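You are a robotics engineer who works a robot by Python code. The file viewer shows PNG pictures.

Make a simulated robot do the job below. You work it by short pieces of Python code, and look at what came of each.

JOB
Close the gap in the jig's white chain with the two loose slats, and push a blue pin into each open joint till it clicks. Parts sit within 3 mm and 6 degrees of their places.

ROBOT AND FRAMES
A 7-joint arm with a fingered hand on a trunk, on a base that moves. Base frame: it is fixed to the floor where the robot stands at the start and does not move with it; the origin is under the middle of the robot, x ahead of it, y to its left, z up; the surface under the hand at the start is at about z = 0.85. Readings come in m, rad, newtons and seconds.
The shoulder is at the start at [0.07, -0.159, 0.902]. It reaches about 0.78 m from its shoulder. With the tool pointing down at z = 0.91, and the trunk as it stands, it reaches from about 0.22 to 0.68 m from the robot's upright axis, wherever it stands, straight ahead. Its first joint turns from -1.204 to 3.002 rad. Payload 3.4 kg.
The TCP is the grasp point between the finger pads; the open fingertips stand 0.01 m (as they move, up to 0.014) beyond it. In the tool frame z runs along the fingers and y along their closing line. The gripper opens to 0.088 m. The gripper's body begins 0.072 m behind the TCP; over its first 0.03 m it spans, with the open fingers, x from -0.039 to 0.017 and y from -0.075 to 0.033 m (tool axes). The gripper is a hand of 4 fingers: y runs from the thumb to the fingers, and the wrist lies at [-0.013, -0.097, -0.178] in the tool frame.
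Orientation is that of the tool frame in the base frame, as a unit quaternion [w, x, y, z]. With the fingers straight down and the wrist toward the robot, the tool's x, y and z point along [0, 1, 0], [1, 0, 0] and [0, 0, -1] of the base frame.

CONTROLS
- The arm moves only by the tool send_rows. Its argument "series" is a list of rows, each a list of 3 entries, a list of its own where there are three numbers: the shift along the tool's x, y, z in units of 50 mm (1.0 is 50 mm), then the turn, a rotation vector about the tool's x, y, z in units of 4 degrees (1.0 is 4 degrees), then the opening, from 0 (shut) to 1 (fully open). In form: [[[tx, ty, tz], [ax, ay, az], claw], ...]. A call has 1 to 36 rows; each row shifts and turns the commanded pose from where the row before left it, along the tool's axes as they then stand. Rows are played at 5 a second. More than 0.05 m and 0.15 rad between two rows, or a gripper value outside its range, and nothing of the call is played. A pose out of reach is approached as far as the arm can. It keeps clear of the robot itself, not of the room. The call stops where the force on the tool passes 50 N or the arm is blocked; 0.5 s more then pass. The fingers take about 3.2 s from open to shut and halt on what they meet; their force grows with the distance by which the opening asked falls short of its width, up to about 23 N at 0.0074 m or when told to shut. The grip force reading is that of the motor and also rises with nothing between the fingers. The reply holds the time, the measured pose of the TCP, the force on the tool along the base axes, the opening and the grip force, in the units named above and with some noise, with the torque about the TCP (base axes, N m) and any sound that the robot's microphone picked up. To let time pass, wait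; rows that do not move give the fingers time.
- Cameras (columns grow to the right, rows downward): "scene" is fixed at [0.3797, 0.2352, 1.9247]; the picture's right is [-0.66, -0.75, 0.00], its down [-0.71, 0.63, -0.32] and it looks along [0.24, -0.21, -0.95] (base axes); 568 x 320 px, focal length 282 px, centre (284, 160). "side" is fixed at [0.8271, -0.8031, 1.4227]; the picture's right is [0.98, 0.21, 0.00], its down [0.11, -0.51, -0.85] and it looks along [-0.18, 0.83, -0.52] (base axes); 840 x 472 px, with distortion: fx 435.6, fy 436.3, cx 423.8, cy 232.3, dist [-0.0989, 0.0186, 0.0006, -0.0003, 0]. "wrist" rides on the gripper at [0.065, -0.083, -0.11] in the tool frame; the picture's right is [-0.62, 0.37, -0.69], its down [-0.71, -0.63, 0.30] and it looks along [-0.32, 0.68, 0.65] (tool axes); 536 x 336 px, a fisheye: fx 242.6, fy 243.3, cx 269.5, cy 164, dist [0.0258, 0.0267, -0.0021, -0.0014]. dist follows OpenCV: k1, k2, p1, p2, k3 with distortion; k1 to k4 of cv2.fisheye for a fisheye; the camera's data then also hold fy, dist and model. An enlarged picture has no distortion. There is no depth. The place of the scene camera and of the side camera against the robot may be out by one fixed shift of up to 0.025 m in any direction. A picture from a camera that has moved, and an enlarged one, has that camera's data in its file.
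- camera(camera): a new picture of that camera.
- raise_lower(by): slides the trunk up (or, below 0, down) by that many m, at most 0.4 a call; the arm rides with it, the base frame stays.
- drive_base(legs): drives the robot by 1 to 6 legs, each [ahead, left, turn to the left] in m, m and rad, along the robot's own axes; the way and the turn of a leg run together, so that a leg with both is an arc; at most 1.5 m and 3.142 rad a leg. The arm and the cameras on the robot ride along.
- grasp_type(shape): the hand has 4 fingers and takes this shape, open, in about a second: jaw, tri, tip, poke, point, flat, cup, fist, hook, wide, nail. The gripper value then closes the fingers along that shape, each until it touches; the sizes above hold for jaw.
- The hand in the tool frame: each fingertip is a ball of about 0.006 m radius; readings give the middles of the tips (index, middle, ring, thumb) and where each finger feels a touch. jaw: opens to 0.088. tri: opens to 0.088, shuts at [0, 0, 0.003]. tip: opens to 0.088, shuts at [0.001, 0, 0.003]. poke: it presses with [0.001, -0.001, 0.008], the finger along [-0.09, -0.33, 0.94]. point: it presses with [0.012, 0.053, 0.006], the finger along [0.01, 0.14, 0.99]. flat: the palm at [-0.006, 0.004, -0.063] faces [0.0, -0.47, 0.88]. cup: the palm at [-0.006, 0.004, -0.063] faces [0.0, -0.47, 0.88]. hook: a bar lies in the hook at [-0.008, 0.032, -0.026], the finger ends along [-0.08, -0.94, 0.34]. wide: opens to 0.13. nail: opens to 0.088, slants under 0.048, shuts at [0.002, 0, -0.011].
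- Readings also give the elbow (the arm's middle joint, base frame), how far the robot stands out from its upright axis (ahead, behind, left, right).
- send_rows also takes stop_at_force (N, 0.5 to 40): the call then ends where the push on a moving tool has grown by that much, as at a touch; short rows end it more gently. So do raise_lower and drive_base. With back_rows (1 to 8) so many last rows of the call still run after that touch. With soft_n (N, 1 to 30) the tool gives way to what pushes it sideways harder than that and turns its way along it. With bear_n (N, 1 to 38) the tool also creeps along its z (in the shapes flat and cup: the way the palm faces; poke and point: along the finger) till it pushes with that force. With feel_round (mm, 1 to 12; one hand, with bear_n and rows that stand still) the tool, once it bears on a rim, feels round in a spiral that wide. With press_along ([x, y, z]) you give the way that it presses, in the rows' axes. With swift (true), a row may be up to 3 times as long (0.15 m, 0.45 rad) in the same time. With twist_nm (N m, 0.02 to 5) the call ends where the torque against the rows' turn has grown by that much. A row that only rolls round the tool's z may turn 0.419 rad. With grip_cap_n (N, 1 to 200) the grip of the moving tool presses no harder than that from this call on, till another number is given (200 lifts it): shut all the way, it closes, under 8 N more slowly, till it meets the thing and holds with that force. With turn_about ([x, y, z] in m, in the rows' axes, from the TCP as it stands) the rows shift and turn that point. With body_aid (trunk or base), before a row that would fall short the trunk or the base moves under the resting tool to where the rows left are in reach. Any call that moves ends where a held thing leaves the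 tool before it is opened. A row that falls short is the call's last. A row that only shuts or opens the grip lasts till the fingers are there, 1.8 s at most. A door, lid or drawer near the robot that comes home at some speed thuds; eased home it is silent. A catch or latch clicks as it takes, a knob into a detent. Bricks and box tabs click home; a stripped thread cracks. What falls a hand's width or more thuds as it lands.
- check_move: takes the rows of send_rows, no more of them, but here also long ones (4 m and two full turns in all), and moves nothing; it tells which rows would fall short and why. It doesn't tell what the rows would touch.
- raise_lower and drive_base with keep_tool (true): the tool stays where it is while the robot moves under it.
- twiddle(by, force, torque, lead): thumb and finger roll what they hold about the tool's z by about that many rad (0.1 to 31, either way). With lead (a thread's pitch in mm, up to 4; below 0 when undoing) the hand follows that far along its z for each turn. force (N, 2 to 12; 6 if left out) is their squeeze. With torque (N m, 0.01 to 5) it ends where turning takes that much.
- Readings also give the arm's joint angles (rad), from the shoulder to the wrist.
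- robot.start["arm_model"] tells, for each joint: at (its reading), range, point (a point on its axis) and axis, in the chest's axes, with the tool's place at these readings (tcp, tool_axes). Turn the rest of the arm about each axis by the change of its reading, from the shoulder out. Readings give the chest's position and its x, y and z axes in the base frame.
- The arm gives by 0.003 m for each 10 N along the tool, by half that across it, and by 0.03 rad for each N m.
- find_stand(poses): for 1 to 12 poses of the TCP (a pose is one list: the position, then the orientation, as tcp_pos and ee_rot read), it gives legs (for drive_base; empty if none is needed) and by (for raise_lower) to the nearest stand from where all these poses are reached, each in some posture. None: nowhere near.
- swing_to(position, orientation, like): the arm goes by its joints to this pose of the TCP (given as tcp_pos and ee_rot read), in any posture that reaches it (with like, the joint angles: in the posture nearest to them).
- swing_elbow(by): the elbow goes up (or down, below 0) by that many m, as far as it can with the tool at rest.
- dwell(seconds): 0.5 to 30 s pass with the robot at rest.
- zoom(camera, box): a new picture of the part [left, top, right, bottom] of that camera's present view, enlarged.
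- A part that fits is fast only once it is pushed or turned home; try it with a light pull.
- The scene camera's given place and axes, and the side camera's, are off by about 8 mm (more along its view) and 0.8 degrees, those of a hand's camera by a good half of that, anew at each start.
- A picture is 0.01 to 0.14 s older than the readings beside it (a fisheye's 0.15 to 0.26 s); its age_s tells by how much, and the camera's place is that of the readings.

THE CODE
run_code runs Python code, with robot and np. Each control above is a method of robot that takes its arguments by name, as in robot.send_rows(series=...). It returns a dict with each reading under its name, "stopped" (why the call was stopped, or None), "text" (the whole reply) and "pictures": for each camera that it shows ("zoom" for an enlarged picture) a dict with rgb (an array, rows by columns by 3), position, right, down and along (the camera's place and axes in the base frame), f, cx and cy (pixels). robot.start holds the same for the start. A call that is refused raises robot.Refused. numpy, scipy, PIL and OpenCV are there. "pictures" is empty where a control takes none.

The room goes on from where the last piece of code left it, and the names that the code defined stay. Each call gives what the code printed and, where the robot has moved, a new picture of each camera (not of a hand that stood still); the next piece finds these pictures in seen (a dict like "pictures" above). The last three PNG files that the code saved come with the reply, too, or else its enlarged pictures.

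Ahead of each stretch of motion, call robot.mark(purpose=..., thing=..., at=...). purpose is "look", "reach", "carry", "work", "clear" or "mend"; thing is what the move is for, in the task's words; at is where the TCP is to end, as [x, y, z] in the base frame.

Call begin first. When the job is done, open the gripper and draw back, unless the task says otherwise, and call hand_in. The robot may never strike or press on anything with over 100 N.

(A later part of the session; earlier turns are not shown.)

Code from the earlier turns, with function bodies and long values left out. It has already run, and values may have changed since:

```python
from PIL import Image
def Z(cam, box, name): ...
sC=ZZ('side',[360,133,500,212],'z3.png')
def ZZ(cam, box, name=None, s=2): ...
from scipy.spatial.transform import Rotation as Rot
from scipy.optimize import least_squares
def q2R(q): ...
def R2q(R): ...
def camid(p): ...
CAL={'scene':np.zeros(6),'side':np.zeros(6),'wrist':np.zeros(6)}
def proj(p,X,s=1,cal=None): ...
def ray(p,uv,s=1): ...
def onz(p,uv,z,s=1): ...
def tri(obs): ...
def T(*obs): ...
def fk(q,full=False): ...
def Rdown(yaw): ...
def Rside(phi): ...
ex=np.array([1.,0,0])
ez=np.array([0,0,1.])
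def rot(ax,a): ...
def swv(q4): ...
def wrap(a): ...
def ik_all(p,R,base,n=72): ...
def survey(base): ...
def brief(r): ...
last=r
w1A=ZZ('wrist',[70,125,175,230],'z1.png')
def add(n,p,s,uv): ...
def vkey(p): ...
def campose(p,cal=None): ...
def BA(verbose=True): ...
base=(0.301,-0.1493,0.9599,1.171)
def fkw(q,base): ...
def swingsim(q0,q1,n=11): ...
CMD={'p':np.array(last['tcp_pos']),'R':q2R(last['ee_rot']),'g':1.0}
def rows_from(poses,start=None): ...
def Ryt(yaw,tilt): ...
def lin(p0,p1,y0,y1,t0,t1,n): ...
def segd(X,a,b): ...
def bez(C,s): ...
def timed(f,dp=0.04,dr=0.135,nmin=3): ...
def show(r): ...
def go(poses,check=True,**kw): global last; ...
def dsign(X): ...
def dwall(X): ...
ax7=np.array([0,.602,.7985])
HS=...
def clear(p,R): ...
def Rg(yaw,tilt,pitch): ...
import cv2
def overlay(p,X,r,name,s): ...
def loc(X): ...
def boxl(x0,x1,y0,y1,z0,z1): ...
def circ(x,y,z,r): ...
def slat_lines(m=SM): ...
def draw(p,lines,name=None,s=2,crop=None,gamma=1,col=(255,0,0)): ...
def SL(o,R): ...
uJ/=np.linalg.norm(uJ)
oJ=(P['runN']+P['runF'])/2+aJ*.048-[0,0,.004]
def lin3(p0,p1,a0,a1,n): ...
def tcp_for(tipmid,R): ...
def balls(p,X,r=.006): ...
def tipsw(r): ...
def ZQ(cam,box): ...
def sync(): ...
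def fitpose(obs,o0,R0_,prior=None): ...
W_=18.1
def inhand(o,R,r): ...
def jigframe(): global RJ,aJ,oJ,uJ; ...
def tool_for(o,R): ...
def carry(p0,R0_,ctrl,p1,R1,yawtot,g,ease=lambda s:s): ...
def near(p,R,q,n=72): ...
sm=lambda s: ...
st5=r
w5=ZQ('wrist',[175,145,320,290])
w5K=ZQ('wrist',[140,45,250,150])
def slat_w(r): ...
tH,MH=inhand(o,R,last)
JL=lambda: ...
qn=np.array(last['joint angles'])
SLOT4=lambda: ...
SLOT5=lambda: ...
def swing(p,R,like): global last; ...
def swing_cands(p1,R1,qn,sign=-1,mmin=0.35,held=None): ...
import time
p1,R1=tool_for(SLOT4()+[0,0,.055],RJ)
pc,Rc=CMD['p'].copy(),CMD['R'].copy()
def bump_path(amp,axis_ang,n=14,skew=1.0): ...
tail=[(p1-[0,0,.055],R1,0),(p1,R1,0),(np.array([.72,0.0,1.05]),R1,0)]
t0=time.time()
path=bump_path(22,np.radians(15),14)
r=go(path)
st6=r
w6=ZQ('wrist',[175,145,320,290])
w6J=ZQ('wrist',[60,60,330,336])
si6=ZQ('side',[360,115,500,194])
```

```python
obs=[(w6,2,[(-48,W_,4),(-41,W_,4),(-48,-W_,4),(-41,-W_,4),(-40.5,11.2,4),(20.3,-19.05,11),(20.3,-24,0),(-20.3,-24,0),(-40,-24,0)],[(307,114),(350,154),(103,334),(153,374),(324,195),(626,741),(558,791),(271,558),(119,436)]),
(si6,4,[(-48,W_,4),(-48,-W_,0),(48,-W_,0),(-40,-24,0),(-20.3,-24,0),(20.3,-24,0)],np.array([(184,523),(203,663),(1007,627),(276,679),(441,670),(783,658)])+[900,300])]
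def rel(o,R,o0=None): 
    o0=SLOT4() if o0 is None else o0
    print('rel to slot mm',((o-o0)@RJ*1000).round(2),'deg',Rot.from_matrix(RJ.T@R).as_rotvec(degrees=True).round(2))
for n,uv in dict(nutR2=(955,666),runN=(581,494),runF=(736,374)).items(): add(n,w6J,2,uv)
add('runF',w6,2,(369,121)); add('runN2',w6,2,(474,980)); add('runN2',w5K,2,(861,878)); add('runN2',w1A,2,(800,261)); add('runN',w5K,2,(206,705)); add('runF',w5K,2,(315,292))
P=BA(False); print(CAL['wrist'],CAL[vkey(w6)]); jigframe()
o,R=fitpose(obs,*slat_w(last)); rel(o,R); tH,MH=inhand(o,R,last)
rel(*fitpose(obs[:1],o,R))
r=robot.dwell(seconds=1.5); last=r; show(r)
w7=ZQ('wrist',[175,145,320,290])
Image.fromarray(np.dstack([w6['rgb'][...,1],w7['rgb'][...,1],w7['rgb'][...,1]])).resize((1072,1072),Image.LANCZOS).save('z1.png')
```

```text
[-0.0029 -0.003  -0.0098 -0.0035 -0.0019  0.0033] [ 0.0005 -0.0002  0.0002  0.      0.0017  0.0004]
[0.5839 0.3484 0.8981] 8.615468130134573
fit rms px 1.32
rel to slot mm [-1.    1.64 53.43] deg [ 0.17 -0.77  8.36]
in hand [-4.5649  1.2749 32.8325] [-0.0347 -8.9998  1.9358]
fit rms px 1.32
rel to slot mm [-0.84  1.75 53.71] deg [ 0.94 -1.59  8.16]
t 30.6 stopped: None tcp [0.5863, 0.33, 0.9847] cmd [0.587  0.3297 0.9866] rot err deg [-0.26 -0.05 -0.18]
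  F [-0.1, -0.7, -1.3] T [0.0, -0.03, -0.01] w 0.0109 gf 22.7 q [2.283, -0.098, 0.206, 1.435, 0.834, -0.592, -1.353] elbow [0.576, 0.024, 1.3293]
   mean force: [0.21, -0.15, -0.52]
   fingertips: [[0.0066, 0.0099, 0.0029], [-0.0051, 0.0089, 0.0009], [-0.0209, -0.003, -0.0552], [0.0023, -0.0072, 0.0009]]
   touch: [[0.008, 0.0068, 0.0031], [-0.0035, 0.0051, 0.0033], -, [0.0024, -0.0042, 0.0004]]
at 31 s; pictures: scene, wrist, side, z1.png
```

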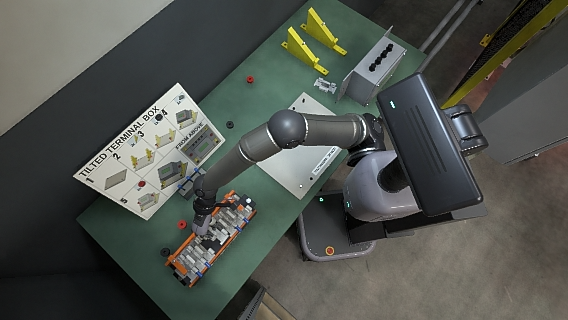

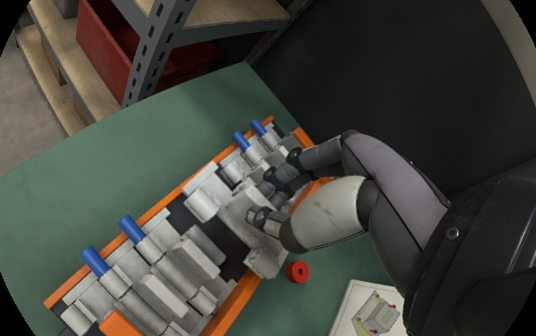

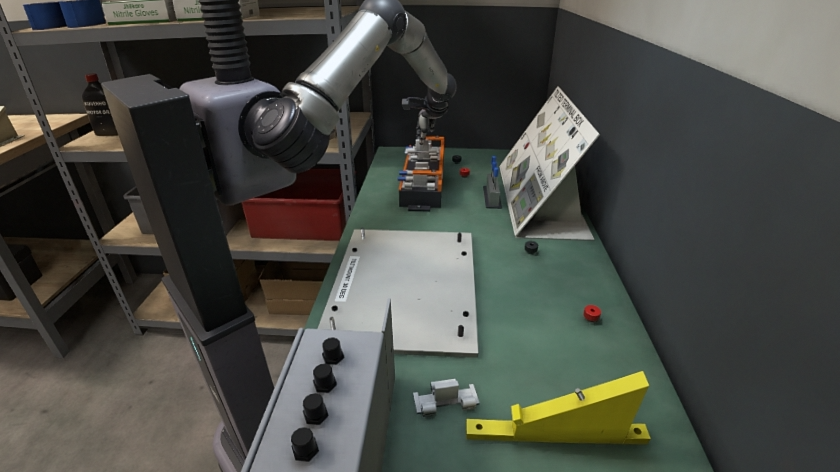

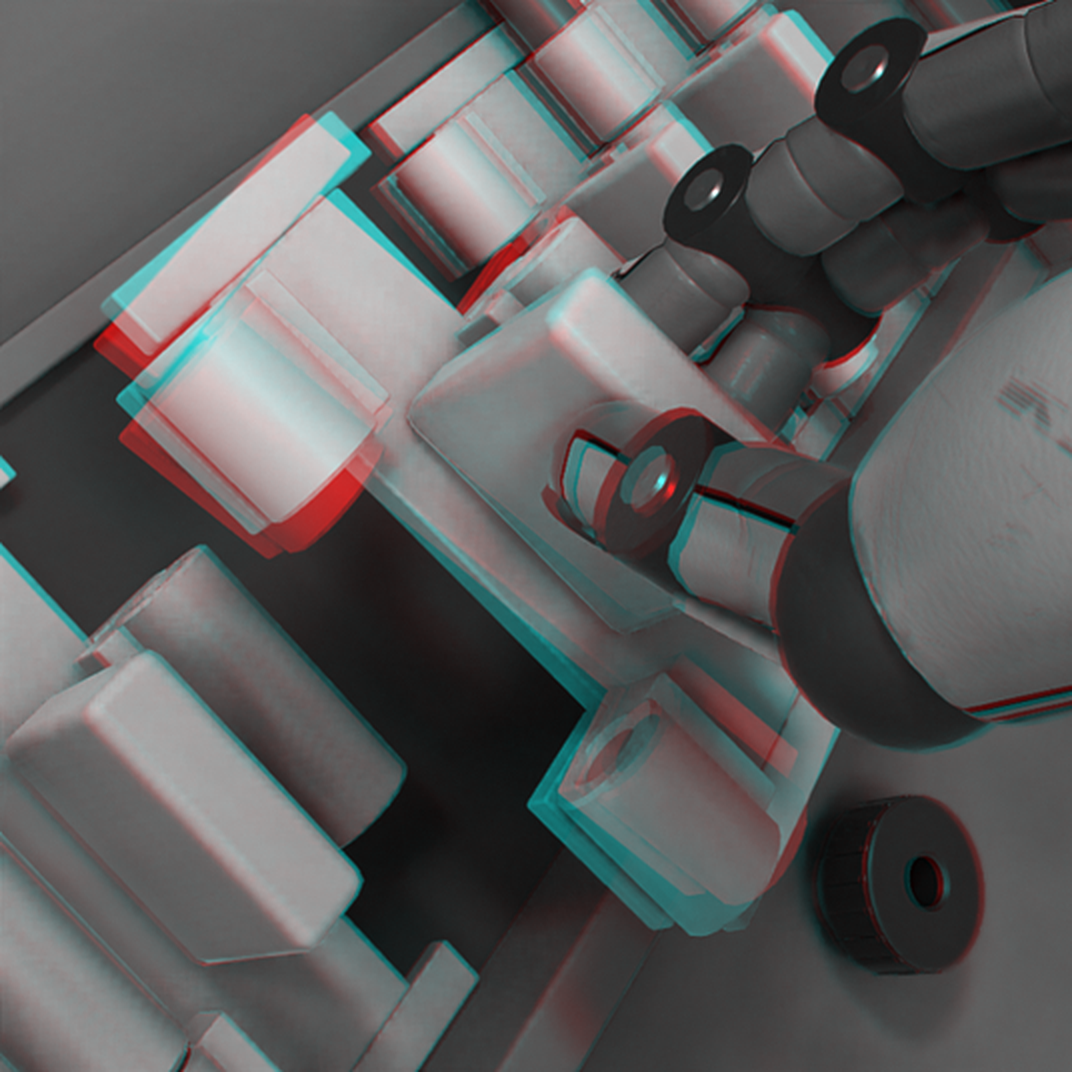

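```python
from scipy.ndimage import map_coordinates, gaussian_filter
BOX=[(41,48,-18.1,18.1,0,4),(-48,-41,-18.1,18.1,0,4),(-41,41,-11.2,11.2,0,4),(20.3,40,-24.3,-11.2,0,4),(-40,-20.3,-24.3,-11.2,0,4),(-19.4,19.4,11.2,24.3,0,4),(20.3,40,-12.5,-8,4,12.5),(-40,-20.3,-12.5,-8,4,12.5),(-19.4,19.4,8,12.5,4,12.5),(-17.3,17.3,-5,5,4,35)]
CYL=[(20.3,40,-19.05),(-40,-20.3,-19.05),(-19.4,19.4,19.05)]
def inside(X,e=0.15):
    m=np.zeros(X.shape[:-1],bool)
    for b in BOX: m|=(X[...,0]>b[0]+e)&(X[...,0]<b[1]-e)&(X[...,1]>b[2]+e)&(X[...,1]<b[3]-e)&(X[...,2]>b[4]+e)&(X[...,2]<b[5]-e)
    for c in CYL: m|=(X[...,0]>c[0]+e)&(X[...,0]<c[1]-e)&((X[...,1]-c[2])**2+(X[...,2]-11)**2<(7-e)**2)
    return m
def edge_samples(cam):
    S=[]
    def seg(a,b):
        a=np.array(a,float);b=np.array(b,float);L=np.linalg.norm(b-a);n=max(int(L/1.2),2)
        for t in (np.arange(n)+.5)/n:
            if min(t,1-t)*L>0.8: S.append(np.r_[a+(b-a)*t,(b-a)/L])
    def boxedges(b,xs=True):
        x0,x1,y0,y1,z0,z1=b
        for y,sy in((y0,-1),(y1,1)):
            if abs(abs(y)-11.2)<.01 and (y1-y0)<20: continue
            seg((x0,y,z0 if (cam[1]-y)*sy>0 else z1),(x1,y,z0 if (cam[1]-y)*sy>0 else z1))
        if xs:
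            for x,sx in((x0,-1),(x1,1)):
                z=z0 if (cam[0]-x)*sx>0 else z1
                if abs(x)==41: seg((x,11.2,z),(x,18.1,z))
                else: seg((x,y0,z),(x,y1,z))
    for i in (0,1,3,4,5): boxedges(BOX[i])
    for y,sy,iv in((-11.2,-1,[(-20,20)]),(11.2,1,[(-40.5,-20),(20,40.5)])):
        z=0 if (cam[1]-y)*sy>0 else 4
        for a,b in iv: seg((a,y,z),(b,y,z))
    for x0,x1,y in CYL:
        d=np.array([cam[1]-y,cam[2]-11]);D=np.linalg.norm(d);a0=np.arctan2(d[1],d[0]);da=np.arccos(7/D)
        for a in(a0+da,a0-da):
            if np.cos(a)*y>0: seg((x0+1,y+7*np.cos(a),11+7*np.sin(a)),(x1-1,y+7*np.cos(a),11+7*np.sin(a)))
    S=np.array(S); d=cam-S[:,:3]; d/=np.linalg.norm(d,axis=1)[:,None]
    vis=~inside(S[:,None,:3]+d[:,None]*np.arange(.4,70,.5)[None,:,None]).any(1)
    return S[vis]
def hand_spheres(r):
    t=np.array(r['fingertips']); S=[]
    for k in (0,1):
        for a,b,ra in((t[k],t[k]+[0,.016,-.01],.0085),(t[k]+[0,.016,-.01],t[k]+[0,.026,-.032],.009),(t[k]+[0,.026,-.032],np.array([.012-.022*k,.02,-.07]),.01)):
            S+=[np.r_[a+(b-a)*s,ra] for s in np.linspace(0,1,5)]
    for a,b,r0,r1 in((t[3]+[0,-.003,0],t[3]+[0,-.012,-.014],.009,.0095),(t[3]+[0,-.012,-.014],np.array([.002,-.026,-.045]),.0095,.0115),(np.array([.002,-.026,-.045]),np.array([.004,-.025,-.08]),.013,.018)):
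        S+=[np.r_[a+(b-a)*s,r0+(r1-r0)*s] for s in np.linspace(0,1,6)]
    S+=[np.r_[h[0],h[1]] for h in HS[:-3]]
    S=np.array(S); S[:,:3]=S[:,:3]@q2R(r['ee_rot']).T+r['tcp_pos']; return S
def unocc(o,X,S):
    d=X-o; L=np.linalg.norm(d,axis=1); d=d/L[:,None]; c=S[:,:3]-o; t=d@c.T
    return ~((((c**2).sum(1)[None]-t**2)<S[:,3]**2)&(t<L[:,None])&(t>0.02)).any(1)
def grad(p):
    if '_g' not in p:
        im=np.sqrt(p['rgb']/255.); p['_g']=[(gaussian_filter(im[...,c],.9,order=(0,1)),gaussian_filter(im[...,c],.9,order=(1,0))) for c in range(3)]
    return p['_g']
def gmag(p,uv,n):
    co=[uv[...,1]-.5,uv[...,0]-.5]
    return np.sqrt(sum((map_coordinates(gx,co,order=1)*n[...,0]+map_coordinates(gy,co,order=1)*n[...,1])**2 for gx,gy in grad(p)))
def samples(p,o,R,occ):
    c=campose(p)[0]; S=edge_samples((c-o)@R*1000); X=S[:,:3]/1000@R.T+o; k=np.ones(len(S),bool)
    for f in occ: k&=f(c,X)
    uv=proj(p,X); h,w=p['rgb'].shape[:2]; k&=(uv[:,0]>4)&(uv[:,0]<w-4)&(uv[:,1]>4)&(uv[:,1]<h-4)
    return S[k]
def uvn(p,S,o,R):
    X=S[:,:3]/1000@R.T+o; uv=proj(p,X); t=proj(p,X+S[:,3:]@R.T*1e-4)-uv; t/=np.linalg.norm(t,axis=1)[:,None]; return uv,t[:,::-1]*[1,-1]
def score(p,S,o,R):
    uv,n=uvn(p,S,o,R); return np.minimum(gmag(p,uv,n),.05).mean()
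def track(ps,o,R,occ=(),wins=(8,5,3,2,1.5),prior=None,dbg=None):
    for w in wins:
        M=[]
        for p in ps:
            S=samples(p,o,R,occ); uv,n=uvn(p,S,o,R); ww=w if camid(p)=='wrist' else max(w*.5,1.5); ts=np.linspace(-ww,ww,41)
            g=gmag(p,uv[:,None]+n[:,None]*ts[None,:,None],np.repeat(n[:,None],41,1))
            i=(g*np.exp(-.15*(ts/ww)**2)).argmax(1); gm=g[np.arange(len(i)),i]; k=(gm>.015)&(i>0)&(i<40)
            M.append((p,S[k],(uv+n*ts[i][:,None])[k],n[k],np.minimum(gm[k]/.05,1)))
        def res(x):
            Rn=rot(x[3:],1)@R; r=[((proj(p,S[:,:3]/1000@Rn.T+o+x[:3])-m)*n).sum(1)*wt for p,S,m,n,wt in M]
            if prior is not None: r.append(prior(o+x[:3],Rn))
            return np.concatenate(r)
        s=least_squares(res,np.zeros(6),x_scale=.01,loss='cauchy',f_scale=max(w/4,.4)); o=o+s.x[:3]; R=rot(s.x[3:],1)@R
    if dbg:
        for (p,S,m,n,wt),nm in zip(M,dbg):
            im=draw(p,[],None,2)
            for a in proj(p,samples(p,o,R,occ)[:,:3]/1000@R.T+o,2): cv2.circle(im,(int(a[0]),int(a[1])),2,(255,0,0),-1)
            for a in m*2: cv2.circle(im,(int(a[0]),int(a[1])),1,(0,255,0),-1)
            Image.fromarray(im).save(nm)
    return o,R,np.median(abs(s.fun)),len(s.fun)
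def track_held(ps,r,dbg=None,extra=()):
    H=hand_spheres(r); occ=[lambda c,X:unocc(c,X,H)]+list(extra); o,R=slat_w(r); S=samples(ps[0],o,R,occ); out=[]
    for yw in (-6,-3,0,3,6):
        a=track(ps[:1],o,R@rot(ez,np.radians(yw)),occ,wins=(8,5,3)); out.append((score(ps[0],S,a[0],a[1]),a))
    a=max(out,key=lambda x:x[0])[1]; a=track(ps,a[0],a[1],occ,wins=(3,2,1.5),dbg=dbg); return a
a=track_held([w7],last,['z1.png']); print(a[2:]); rel(a[0],a[1]); tH,MH=inhand(a[0],a[1],last)
```

```text
(np.float64(0.3457171623760352), 115)
rel to slot mm [-1.22 -0.12 55.4 ] deg [-1.97  1.16  1.46]
in hand [-3.5656 -0.5416 30.9737] [ 1.4343 -7.0013  8.9685]
at 31 s; pictures: z1.png
```

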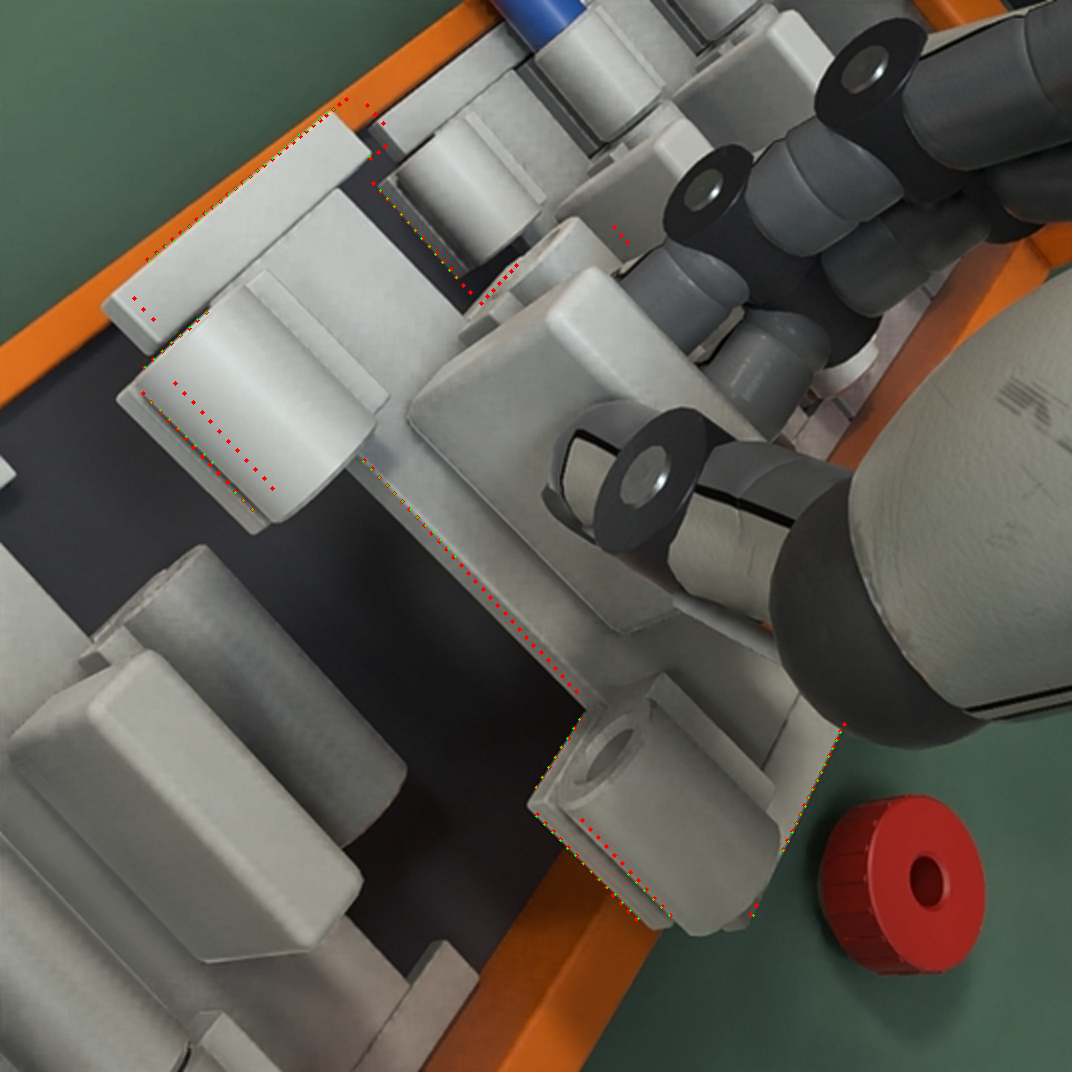

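```python
def edge_samples(cam):
    S=[]
    def seg(a,b,c):
        a=np.array(a,float);b=np.array(b,float);L=np.linalg.norm(b-a);n=max(int(L/1.2),2); ins=np.array(c,float); ins/=np.linalg.norm(ins)
        for t in (np.arange(n)+.5)/n:
            if min(t,1-t)*L>0.8: S.append(np.r_[a+(b-a)*t,(b-a)/L,ins])
    def boxedges(b):
        x0,x1,y0,y1,z0,z1=b
        for y,sy in((y0,-1),(y1,1)):
            if abs(abs(y)-11.2)<.01 and (y1-y0)<20: continue
            f=(cam[1]-y)*sy>0; z=z0 if f else z1; seg((x0,y,z),(x1,y,z),(0,-sy,1 if f else -1))
        for x,sx in((x0,-1),(x1,1)):
            f=(cam[0]-x)*sx>0; z=z0 if f else z1
            seg((x,11.2 if abs(x)==41 else y0,z),(x,y1,z),(-sx,0,1 if f else -1))
    for i in (0,1,3,4,5): boxedges(BOX[i])
    for y,sy,iv in((-11.2,-1,[(-20,20)]),(11.2,1,[(-40.5,-20),(20,40.5)])):
        f=(cam[1]-y)*sy>0; z=0 if f else 4
        for a,b in iv: seg((a,y,z),(b,y,z),(0,-sy,1 if f else -1))
    for x0,x1,y in CYL:
        d=np.array([cam[1]-y,cam[2]-11]);D=np.linalg.norm(d);a0=np.arctan2(d[1],d[0]);da=np.arccos(7/D)
        for a in(a0+da,a0-da):
            if np.cos(a)*y>0 and np.sin(a)>0: seg((x0+1,y+7*np.cos(a),11+7*np.sin(a)),(x1-1,y+7*np.cos(a),11+7*np.sin(a)),(0,-np.cos(a),-np.sin(a)))
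    S=np.array(S); d=cam-S[:,:3]; d/=np.linalg.norm(d,axis=1)[:,None]
    return S[~inside(S[:,None,:3]+d[:,None]*np.arange(.4,70,.5)[None,:,None]).any(1)]
def gmag(p,uv,n):
    if '_w' not in p:
        im=np.sqrt(p['rgb'].min(2)/255.); p['_w']=(gaussian_filter(im,.9,order=(0,1)),gaussian_filter(im,.9,order=(1,0)))
    gx,gy=p['_w']; co=[uv[...,1]-.5,uv[...,0]-.5]
    return map_coordinates(gx,co,order=1)*n[...,0]+map_coordinates(gy,co,order=1)*n[...,1]
def uvn(p,S,o,R):
    X=S[:,:3]/1000@R.T+o; uv=proj(p,X); t=proj(p,X+S[:,3:6]@R.T*1e-4)-uv; t/=np.linalg.norm(t,axis=1)[:,None]; n=t[:,::-1]*[1,-1]
    return uv,n*np.sign(((proj(p,X+S[:,6:]@R.T*1e-4)-uv)*n).sum(1))[:,None]
tH=np.array([-4.7,1,32.9])/1000; MH=rot(np.radians([0,-8.6,6]),1)@np.diag([-1,1,-1.])
for p,r_ in ((w5,st5),(w6,st6),(w7,last)):
    a=track_held([p],r_,['z1.png']); print(a[2:]); inhand(a[0],a[1],r_)
rel(a[0],a[1])
```

```text
(np.float64(0.17028074589307504), 139)
in hand [-5.4024  0.4112 33.8504] [ 0.9407 -8.3063 10.9626]
(np.float64(0.17795007292888387), 146)
in hand [-4.496   1.2272 32.5698] [ 1.5072 -8.4279  1.6372]
(np.float64(0.15748329854019777), 154)
in hand [-3.7908 -1.0079 32.9522] [ 2.6479 -9.7106  8.2039]
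rel to slot mm [-1.2  -0.58 53.41] deg [-2.87 -1.64  2.31]
at 31 s; pictures: z1.png
```

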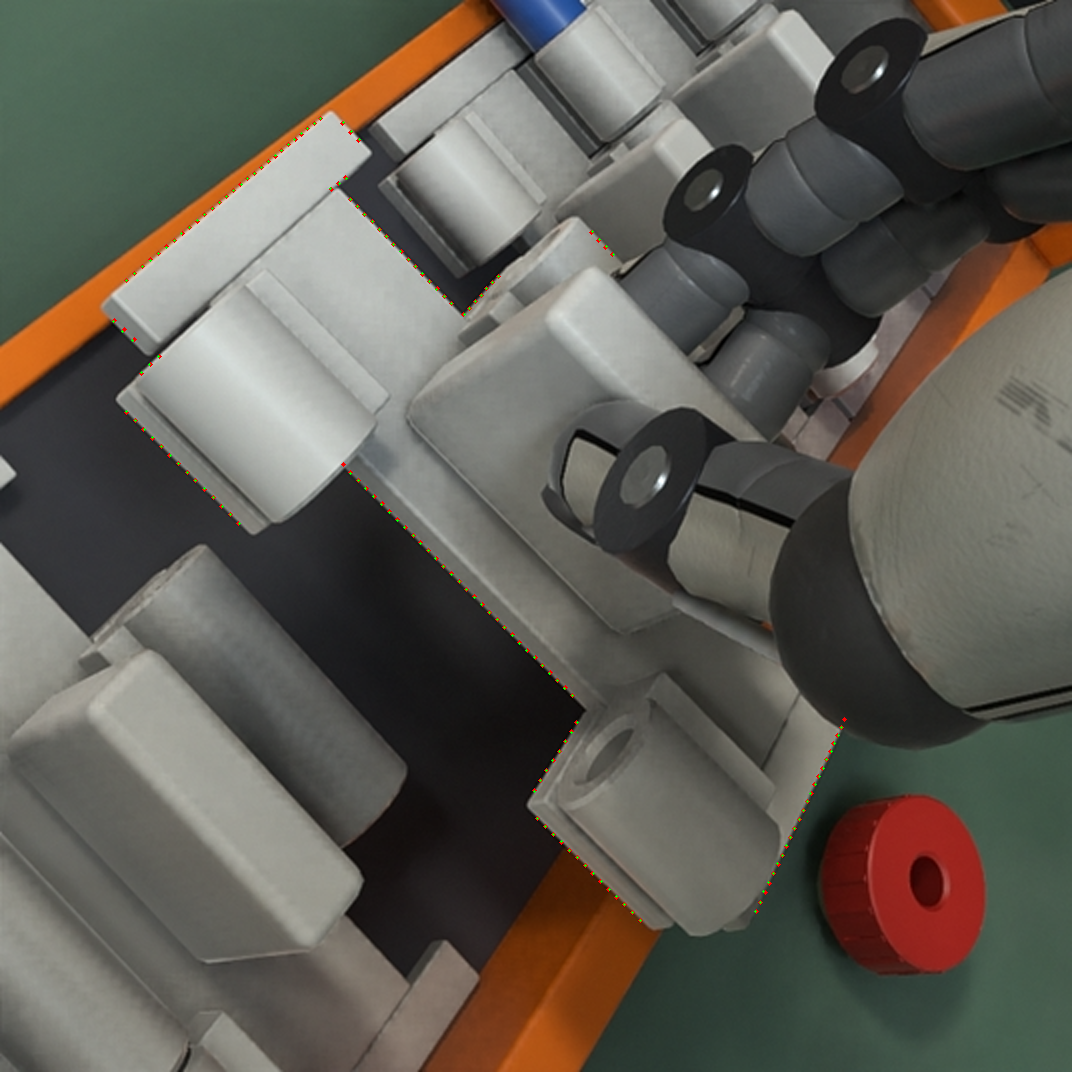

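```python
HB=[175,145,320,290]
def held(dbg=None,upd=True):
    global tH,MH,wl
    wl=ZQ('wrist',HB); a=track_held([wl],last,dbg); print('res %.2f n %d'%a[2:],end=' '); t,M=inhand(a[0],a[1],last)
    if upd: tH,MH=t,M
    return a[0],a[1]
for i in range(5):
    last=robot.dwell(seconds=0.5); print(last['time_s'],last['width'],last['grasp_force'],(np.array(last['fingertips'])[[0,1,3]]*1000).round(1).tolist()); held()
```

```text
31.2 0.0109 23.3 [[6.6, 9.9, 2.9], [-5.1, 8.9, 0.9], [2.3, -7.2, 0.9]]
res 0.17 n 158 in hand [-3.4486 -1.0656 33.0282] [ 2.8546 -9.4255  8.0954]
31.7 0.0107 22.8 [[8.9, 10.3, 2.9], [-4.2, 9.0, 0.7], [3.0, -8.1, 1.2]]
res 0.15 n 152 in hand [-2.8678 -1.2167 33.1829] [ 3.255  -8.3059  7.0973]
32.2 0.0107 22.9 [[8.9, 10.3, 2.9], [-4.9, 8.9, 1.5], [2.7, -7.1, 0.6]]
res 0.16 n 152 in hand [-3.3363 -1.173  33.1561] [ 3.3    -8.6786  7.122 ]
32.7 0.0107 23.0 [[8.9, 10.3, 2.9], [-4.9, 8.9, 1.5], [2.7, -7.1, 0.6]]
res 0.15 n 155 in hand [-3.3873 -1.1499 33.1653] [ 3.2193 -8.8259  7.1668]
33.2 0.0107 23.0 [[8.9, 10.3, 2.9], [-4.9, 8.9, 1.5], [2.7, -7.1, 0.6]]
res 0.15 n 155 in hand [-3.3891 -1.1445 33.1706] [ 3.2102 -8.8308  7.1661]
at 33 s; pictures: scene, wrist, side, 179_zoom.png, 181_zoom.png, 183_zoom.png
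```

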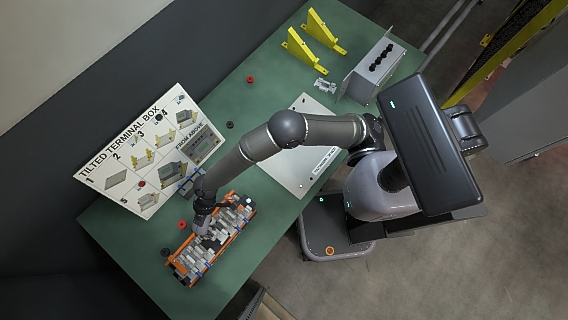

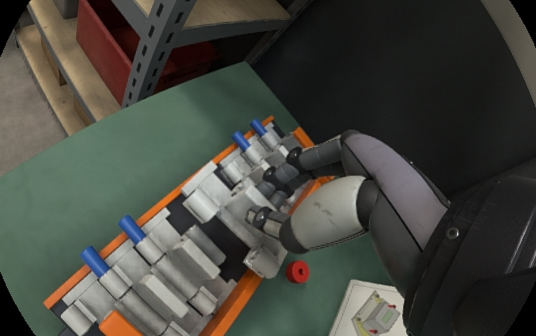

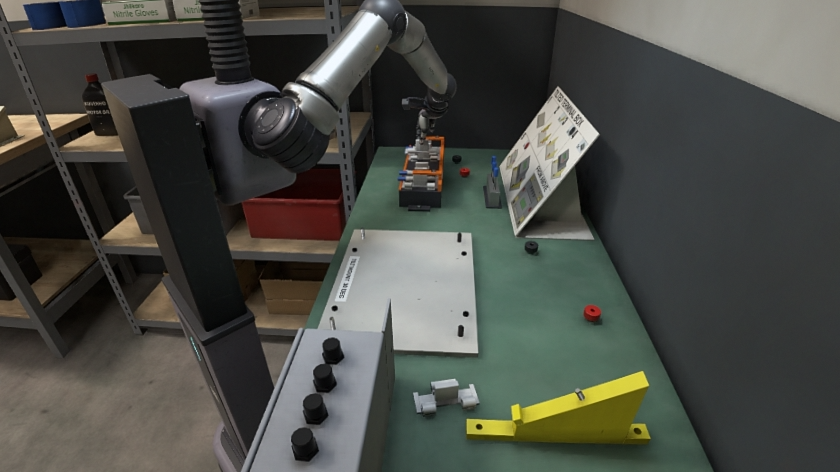

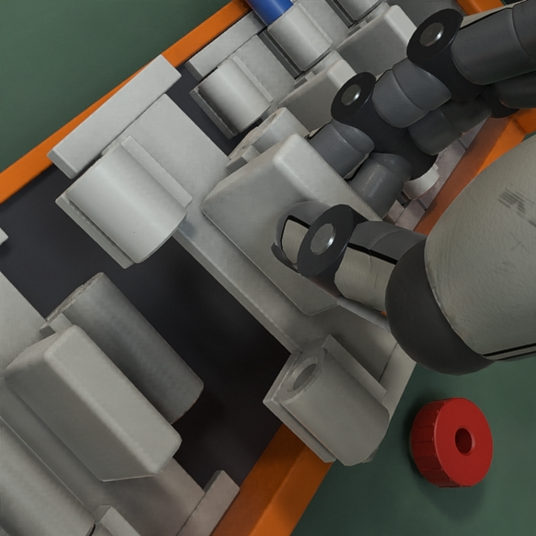

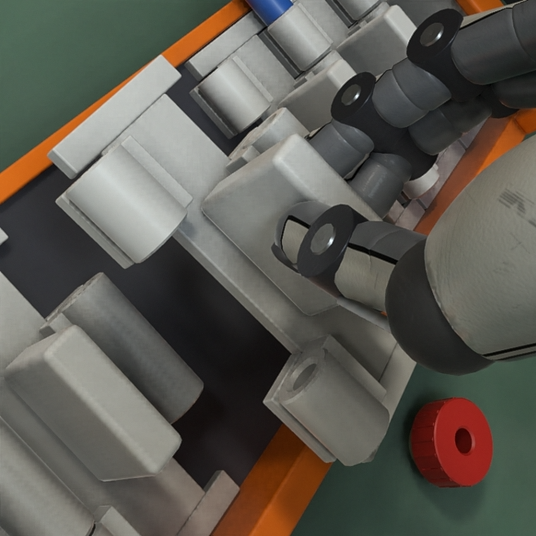

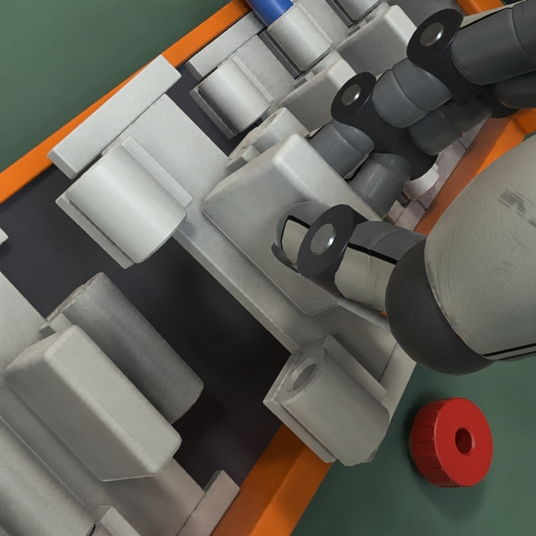

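```python
def occ_slats(poses):
    def f(c,X):
        k=np.ones(len(X),bool); d=c-X; d/=np.linalg.norm(d,axis=1)[:,None]
        Y=X[:,None]+d[:,None]*np.arange(.0006,.13,.0007)[None,:,None]
        for o,R in poses: k&=~inside((Y-o)@R*1000,-.0).any(1)
        return k
    return f
PLACED={}
def chain_poses(): 
    D={k:(oJ+uJ*.0381*k,RJ) for k in(-3.5,-2.5,-1.5,1.5,2.5,3.5)}; D.update(PLACED); return D
def fitview(ps,r,heldpose=None,dbg=None,wins=(6,4,2.5,1.5),use=(-2.5,-1.5,1.5,2.5),extra=()):
    """refine this wrist view's offset on the chain's outlines"""
    key=vkey(ps[0]); CAL.setdefault(key,np.zeros(6)); D=chain_poses(); H=hand_spheres(r); SS=[]
    for p in ps:
        for k in use:
            oth=[v for kk,v in D.items() if kk!=k and abs(kk-k)<=2]+([heldpose] if heldpose else [])
            S=samples(p,*D[k],[lambda c,X:unocc(c,X,H),occ_slats(oth)]+list(extra))
            if len(S)>1: SS.append((p,S,D[k]))
    for w in wins:
        M=[]
        for p,S,(o,R) in SS:
            uv,n=uvn(p,S,o,R); ts=np.linspace(-w,w,41)
            g=gmag(p,uv[:,None]+n[:,None]*ts[None,:,None],np.repeat(n[:,None],41,1))
            i=(g*np.exp(-.15*(ts/w)**2)).argmax(1); gm=g[np.arange(len(i)),i]; k=(gm>.02)&(i>0)&(i<40)
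            if k.sum()>1: M.append((p,S[k,:3]/1000@R.T+o,(uv+n*ts[i][:,None])[k],n[k],np.minimum(gm[k]/.06,1)))
        def res(x):
            cal=dict(CAL); cal[key]=x
            return np.concatenate([((proj(p,X,1,cal)-m)*n).sum(1)*wt for p,X,m,n,wt in M]+[x/np.array([.001]*3+[.002]*3)*.4]*6)
        s=least_squares(res,CAL[key],x_scale=.01,loss='cauchy',f_scale=max(w/4,.5)); CAL[key]=s.x
    print('view offset',s.x,'res',np.median(abs(s.fun)).round(2),len(s.fun))
    if dbg:
        for p0_,nm in zip(ps,dbg):
            im=draw(p0_,[],None,2)
            for p,X,m,n,wt in M:
                if p is p0_:
                    for a in proj(p,X,2): cv2.circle(im,(int(a[0]),int(a[1])),2,(255,0,0),-1)
                    for a in m*2: cv2.circle(im,(int(a[0]),int(a[1])),1,(0,255,0),-1)
            Image.fromarray(im).save(nm)
def recam(p,o,R):
    """pose seen with the nominal camera -> with the refined one"""
    cal={k:CAL[k] for k in('scene','side','wrist')}; c0,Ra=campose(p,cal); c1,Rb=campose(p)
    return c1+Rb@Ra.T@(o-c0),Rb@Ra.T@R
def measure(slot,dbg=('z1.png',)):
    CAL.pop(vkey(seen['wrist']),None); CAL.pop(vkey(ZQ('wrist',HB)),None)
    o,R=held(); rel(o,R,slot)
    b=[100,100,320,320]; wj=ZQ('wrist',b)
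    fitview([wj,wl],last,(o,R),dbg); o,R=recam(wl,o,R); rel(o,R,slot); return o,R
o,R=measure(SLOT4())
si=ZQ('side',[360,115,500,194]); _=draw(si,SL(o,R)+SL(oJ+uJ*.0381*1.5,RJ),'z2.png',4,(900,500,2100,1400),gamma=.8)
sc=ZQ('scene',[165,205,260,258]); _=draw(sc,SL(o,R)+SL(oJ+uJ*.0381*1.5,RJ),'z3.png',4,(500,200,1700,1280))
for nm,uv in (('far rail top in',(834,738)),('far rail top out',(874,735))): print(nm,(tri([(w1A,2,uv),(sC,2,(938,573) if 'in' in nm else (977,575))])-oJ)@RJ*1000)
print('far rail bottom in',(onz(w1A,(805,753),oJ[2],2)-oJ)@RJ*1000,'near rail',(P['rail1']-oJ)@RJ*1000,(P['rail2']-oJ)@RJ*1000)
```

```text
res 0.15 n 155 in hand [-3.3903 -1.1467 33.1728] [ 3.2152 -8.8364  7.1752]
rel to slot mm [-1.71 -0.88 53.25] deg [-3.44 -0.82  3.37]
view offset [-0.0003  0.0004  0.0003  0.0017 -0.0017 -0.0028] res 0.16 696
rel to slot mm [-1.84 -0.96 52.72] deg [-3.47 -0.84  3.58]
far rail top in [  47.5453 -165.5209   32.492 ]
far rail top out [  56.0137 -165.2635   32.0724]
far rail bottom in [  49.0282 -163.9342    0.    ] near rail [ -55.1023 -163.7931    2.6476] [ -49.2498 -163.7909    2.8385]
at 33 s; pictures: z1.png, z2.png, z3.png
```

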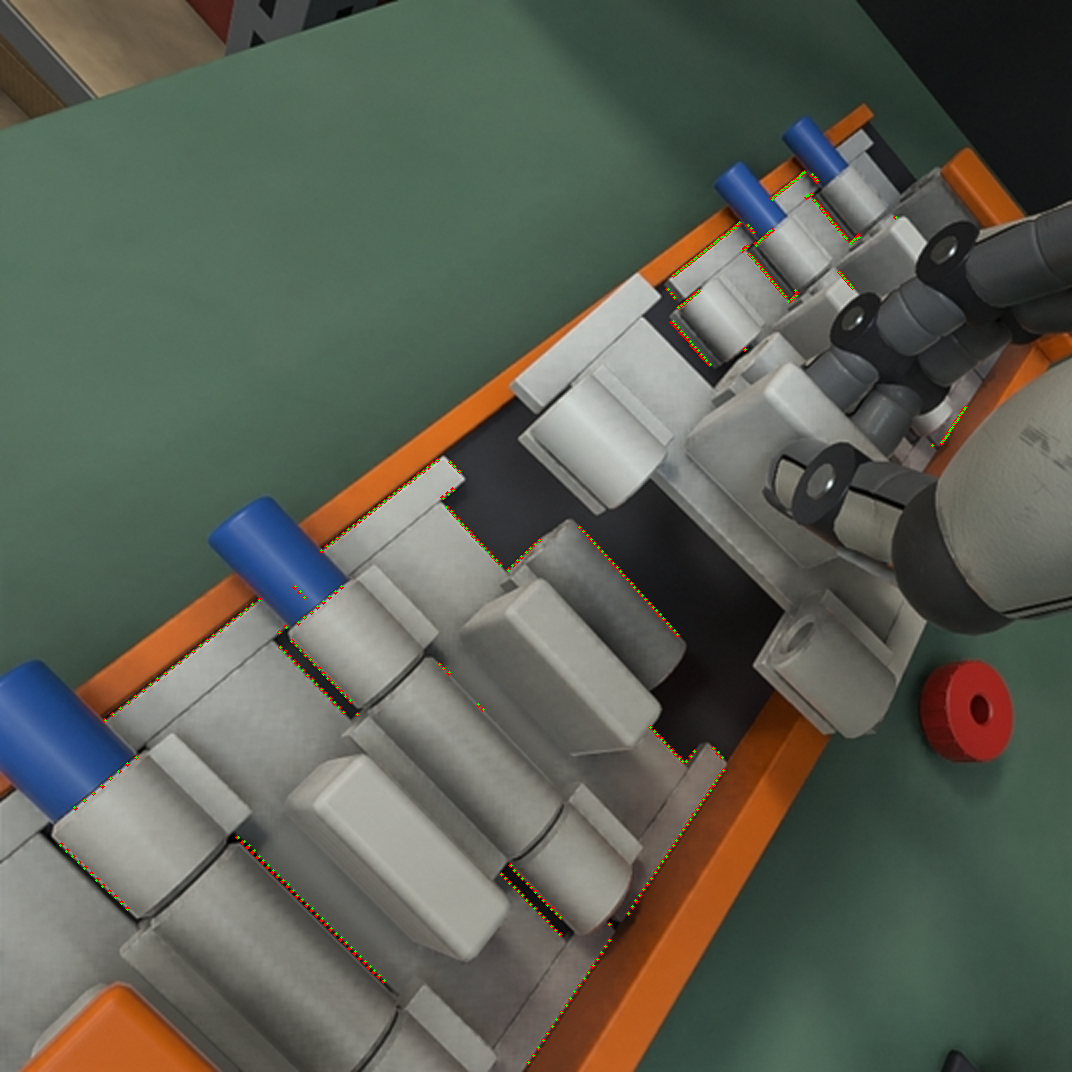

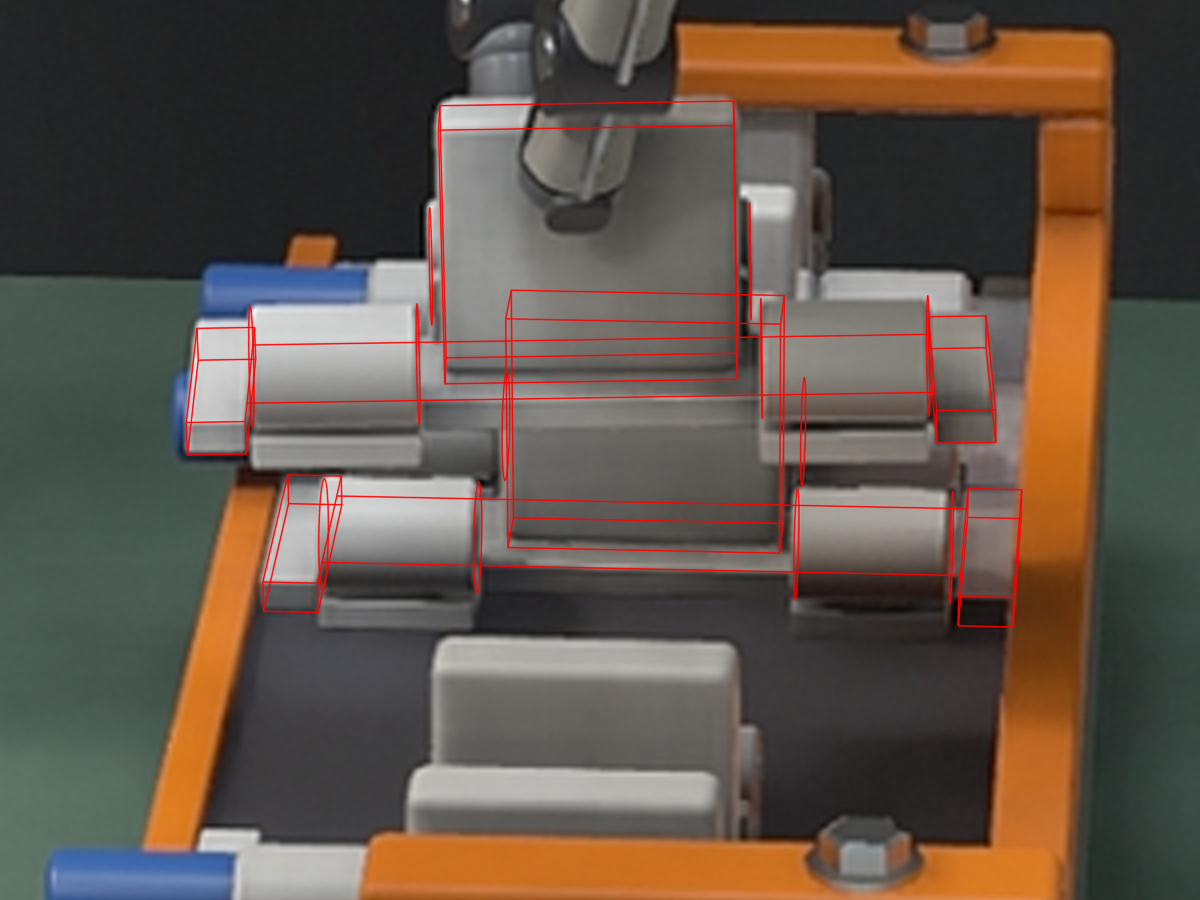

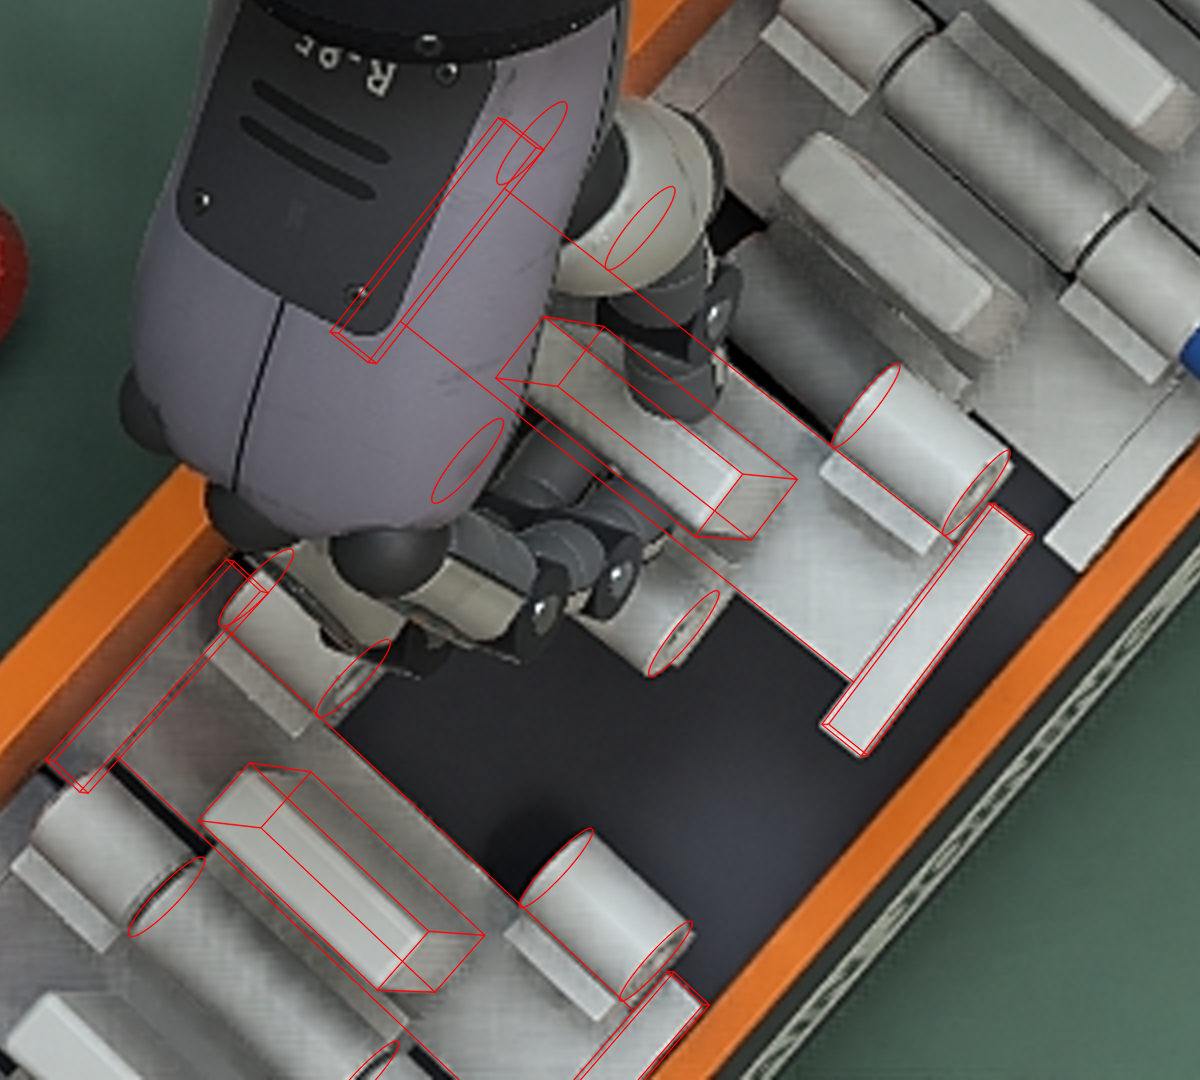

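```python
def moved(o,R,o1,R1):
    dR=R1@R.T; return CMD['p']+(o1-o)+(dR-np.eye(3))@(np.array(last['tcp_pos'])-o),dR@CMD['R']
def seg(p1,R1,n,g=None,rs=1.0):
    p0,R0_=CMD['p'].copy(),CMD['R'].copy(); rv=Rot.from_matrix(R0_.T@R1).as_rotvec(); g=CMD['g'] if g is None else g
    return [(p0+(p1-p0)*s,R0_@rot(rv,min(1,s*rs)),g) for s in np.linspace(0,1,n+1)[1:]]
BIAS=rot(ex,np.radians(1.2))
p1,R1=moved(o,R@BIAS,SLOT4()+RJ@[-.0012,.001,.022],RJ)
r=go(seg(p1,R1,6,rs=2),stop_at_force=3)
last=robot.dwell(seconds=0.5)
o,R=measure(SLOT4())
si=ZQ('side',[360,125,500,204]); _=draw(si,SL(o,R),'z2.png',4,(900,500,2100,1400),gamma=.8)
```

```text
t 35.0 stopped: None tcp [0.5868, 0.3313, 0.956] cmd [0.588  0.3304 0.9559] rot err deg [-0.16 -0.01 -0.13]
  F [-0.3, -0.2, -0.9] T [0.02, 0.01, 0.01] w 0.0108 gf 23.3 q [2.217, -0.038, 0.257, 1.478, 0.925, -0.461, -1.473] elbow [0.5936, 0.0247, 1.3176]
   fingertips: [[0.0089, 0.0103, 0.0029], [-0.0091, 0.009, 0.0007], [-0.0209, -0.003, -0.0552], [0.0014, -0.0072, 0.0011]]
   touch: [[0.008, 0.0066, 0.0026], [-0.0077, 0.0055, 0.0008], -, [0.0011, -0.0043, 0.0014]]
   joints allow a turn about the tool's z of: [0.524, -1.222]
res 0.21 n 144 in hand [-6.0746 -0.0648 34.6214] [ 2.7624 -8.9513  3.1734]
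rel to slot mm [ 0.77  3.35 22.86] deg [-0.3  -0.12  3.79]
view offset [-0.0007  0.0007 -0.0008  0.0016 -0.0029 -0.0015] res 0.26 626
rel to slot mm [ 0.18  2.06 22.44] deg [-0.37 -0.06  3.97]
at 35 s; pictures: scene, wrist, side, z1.png, z2.png
```

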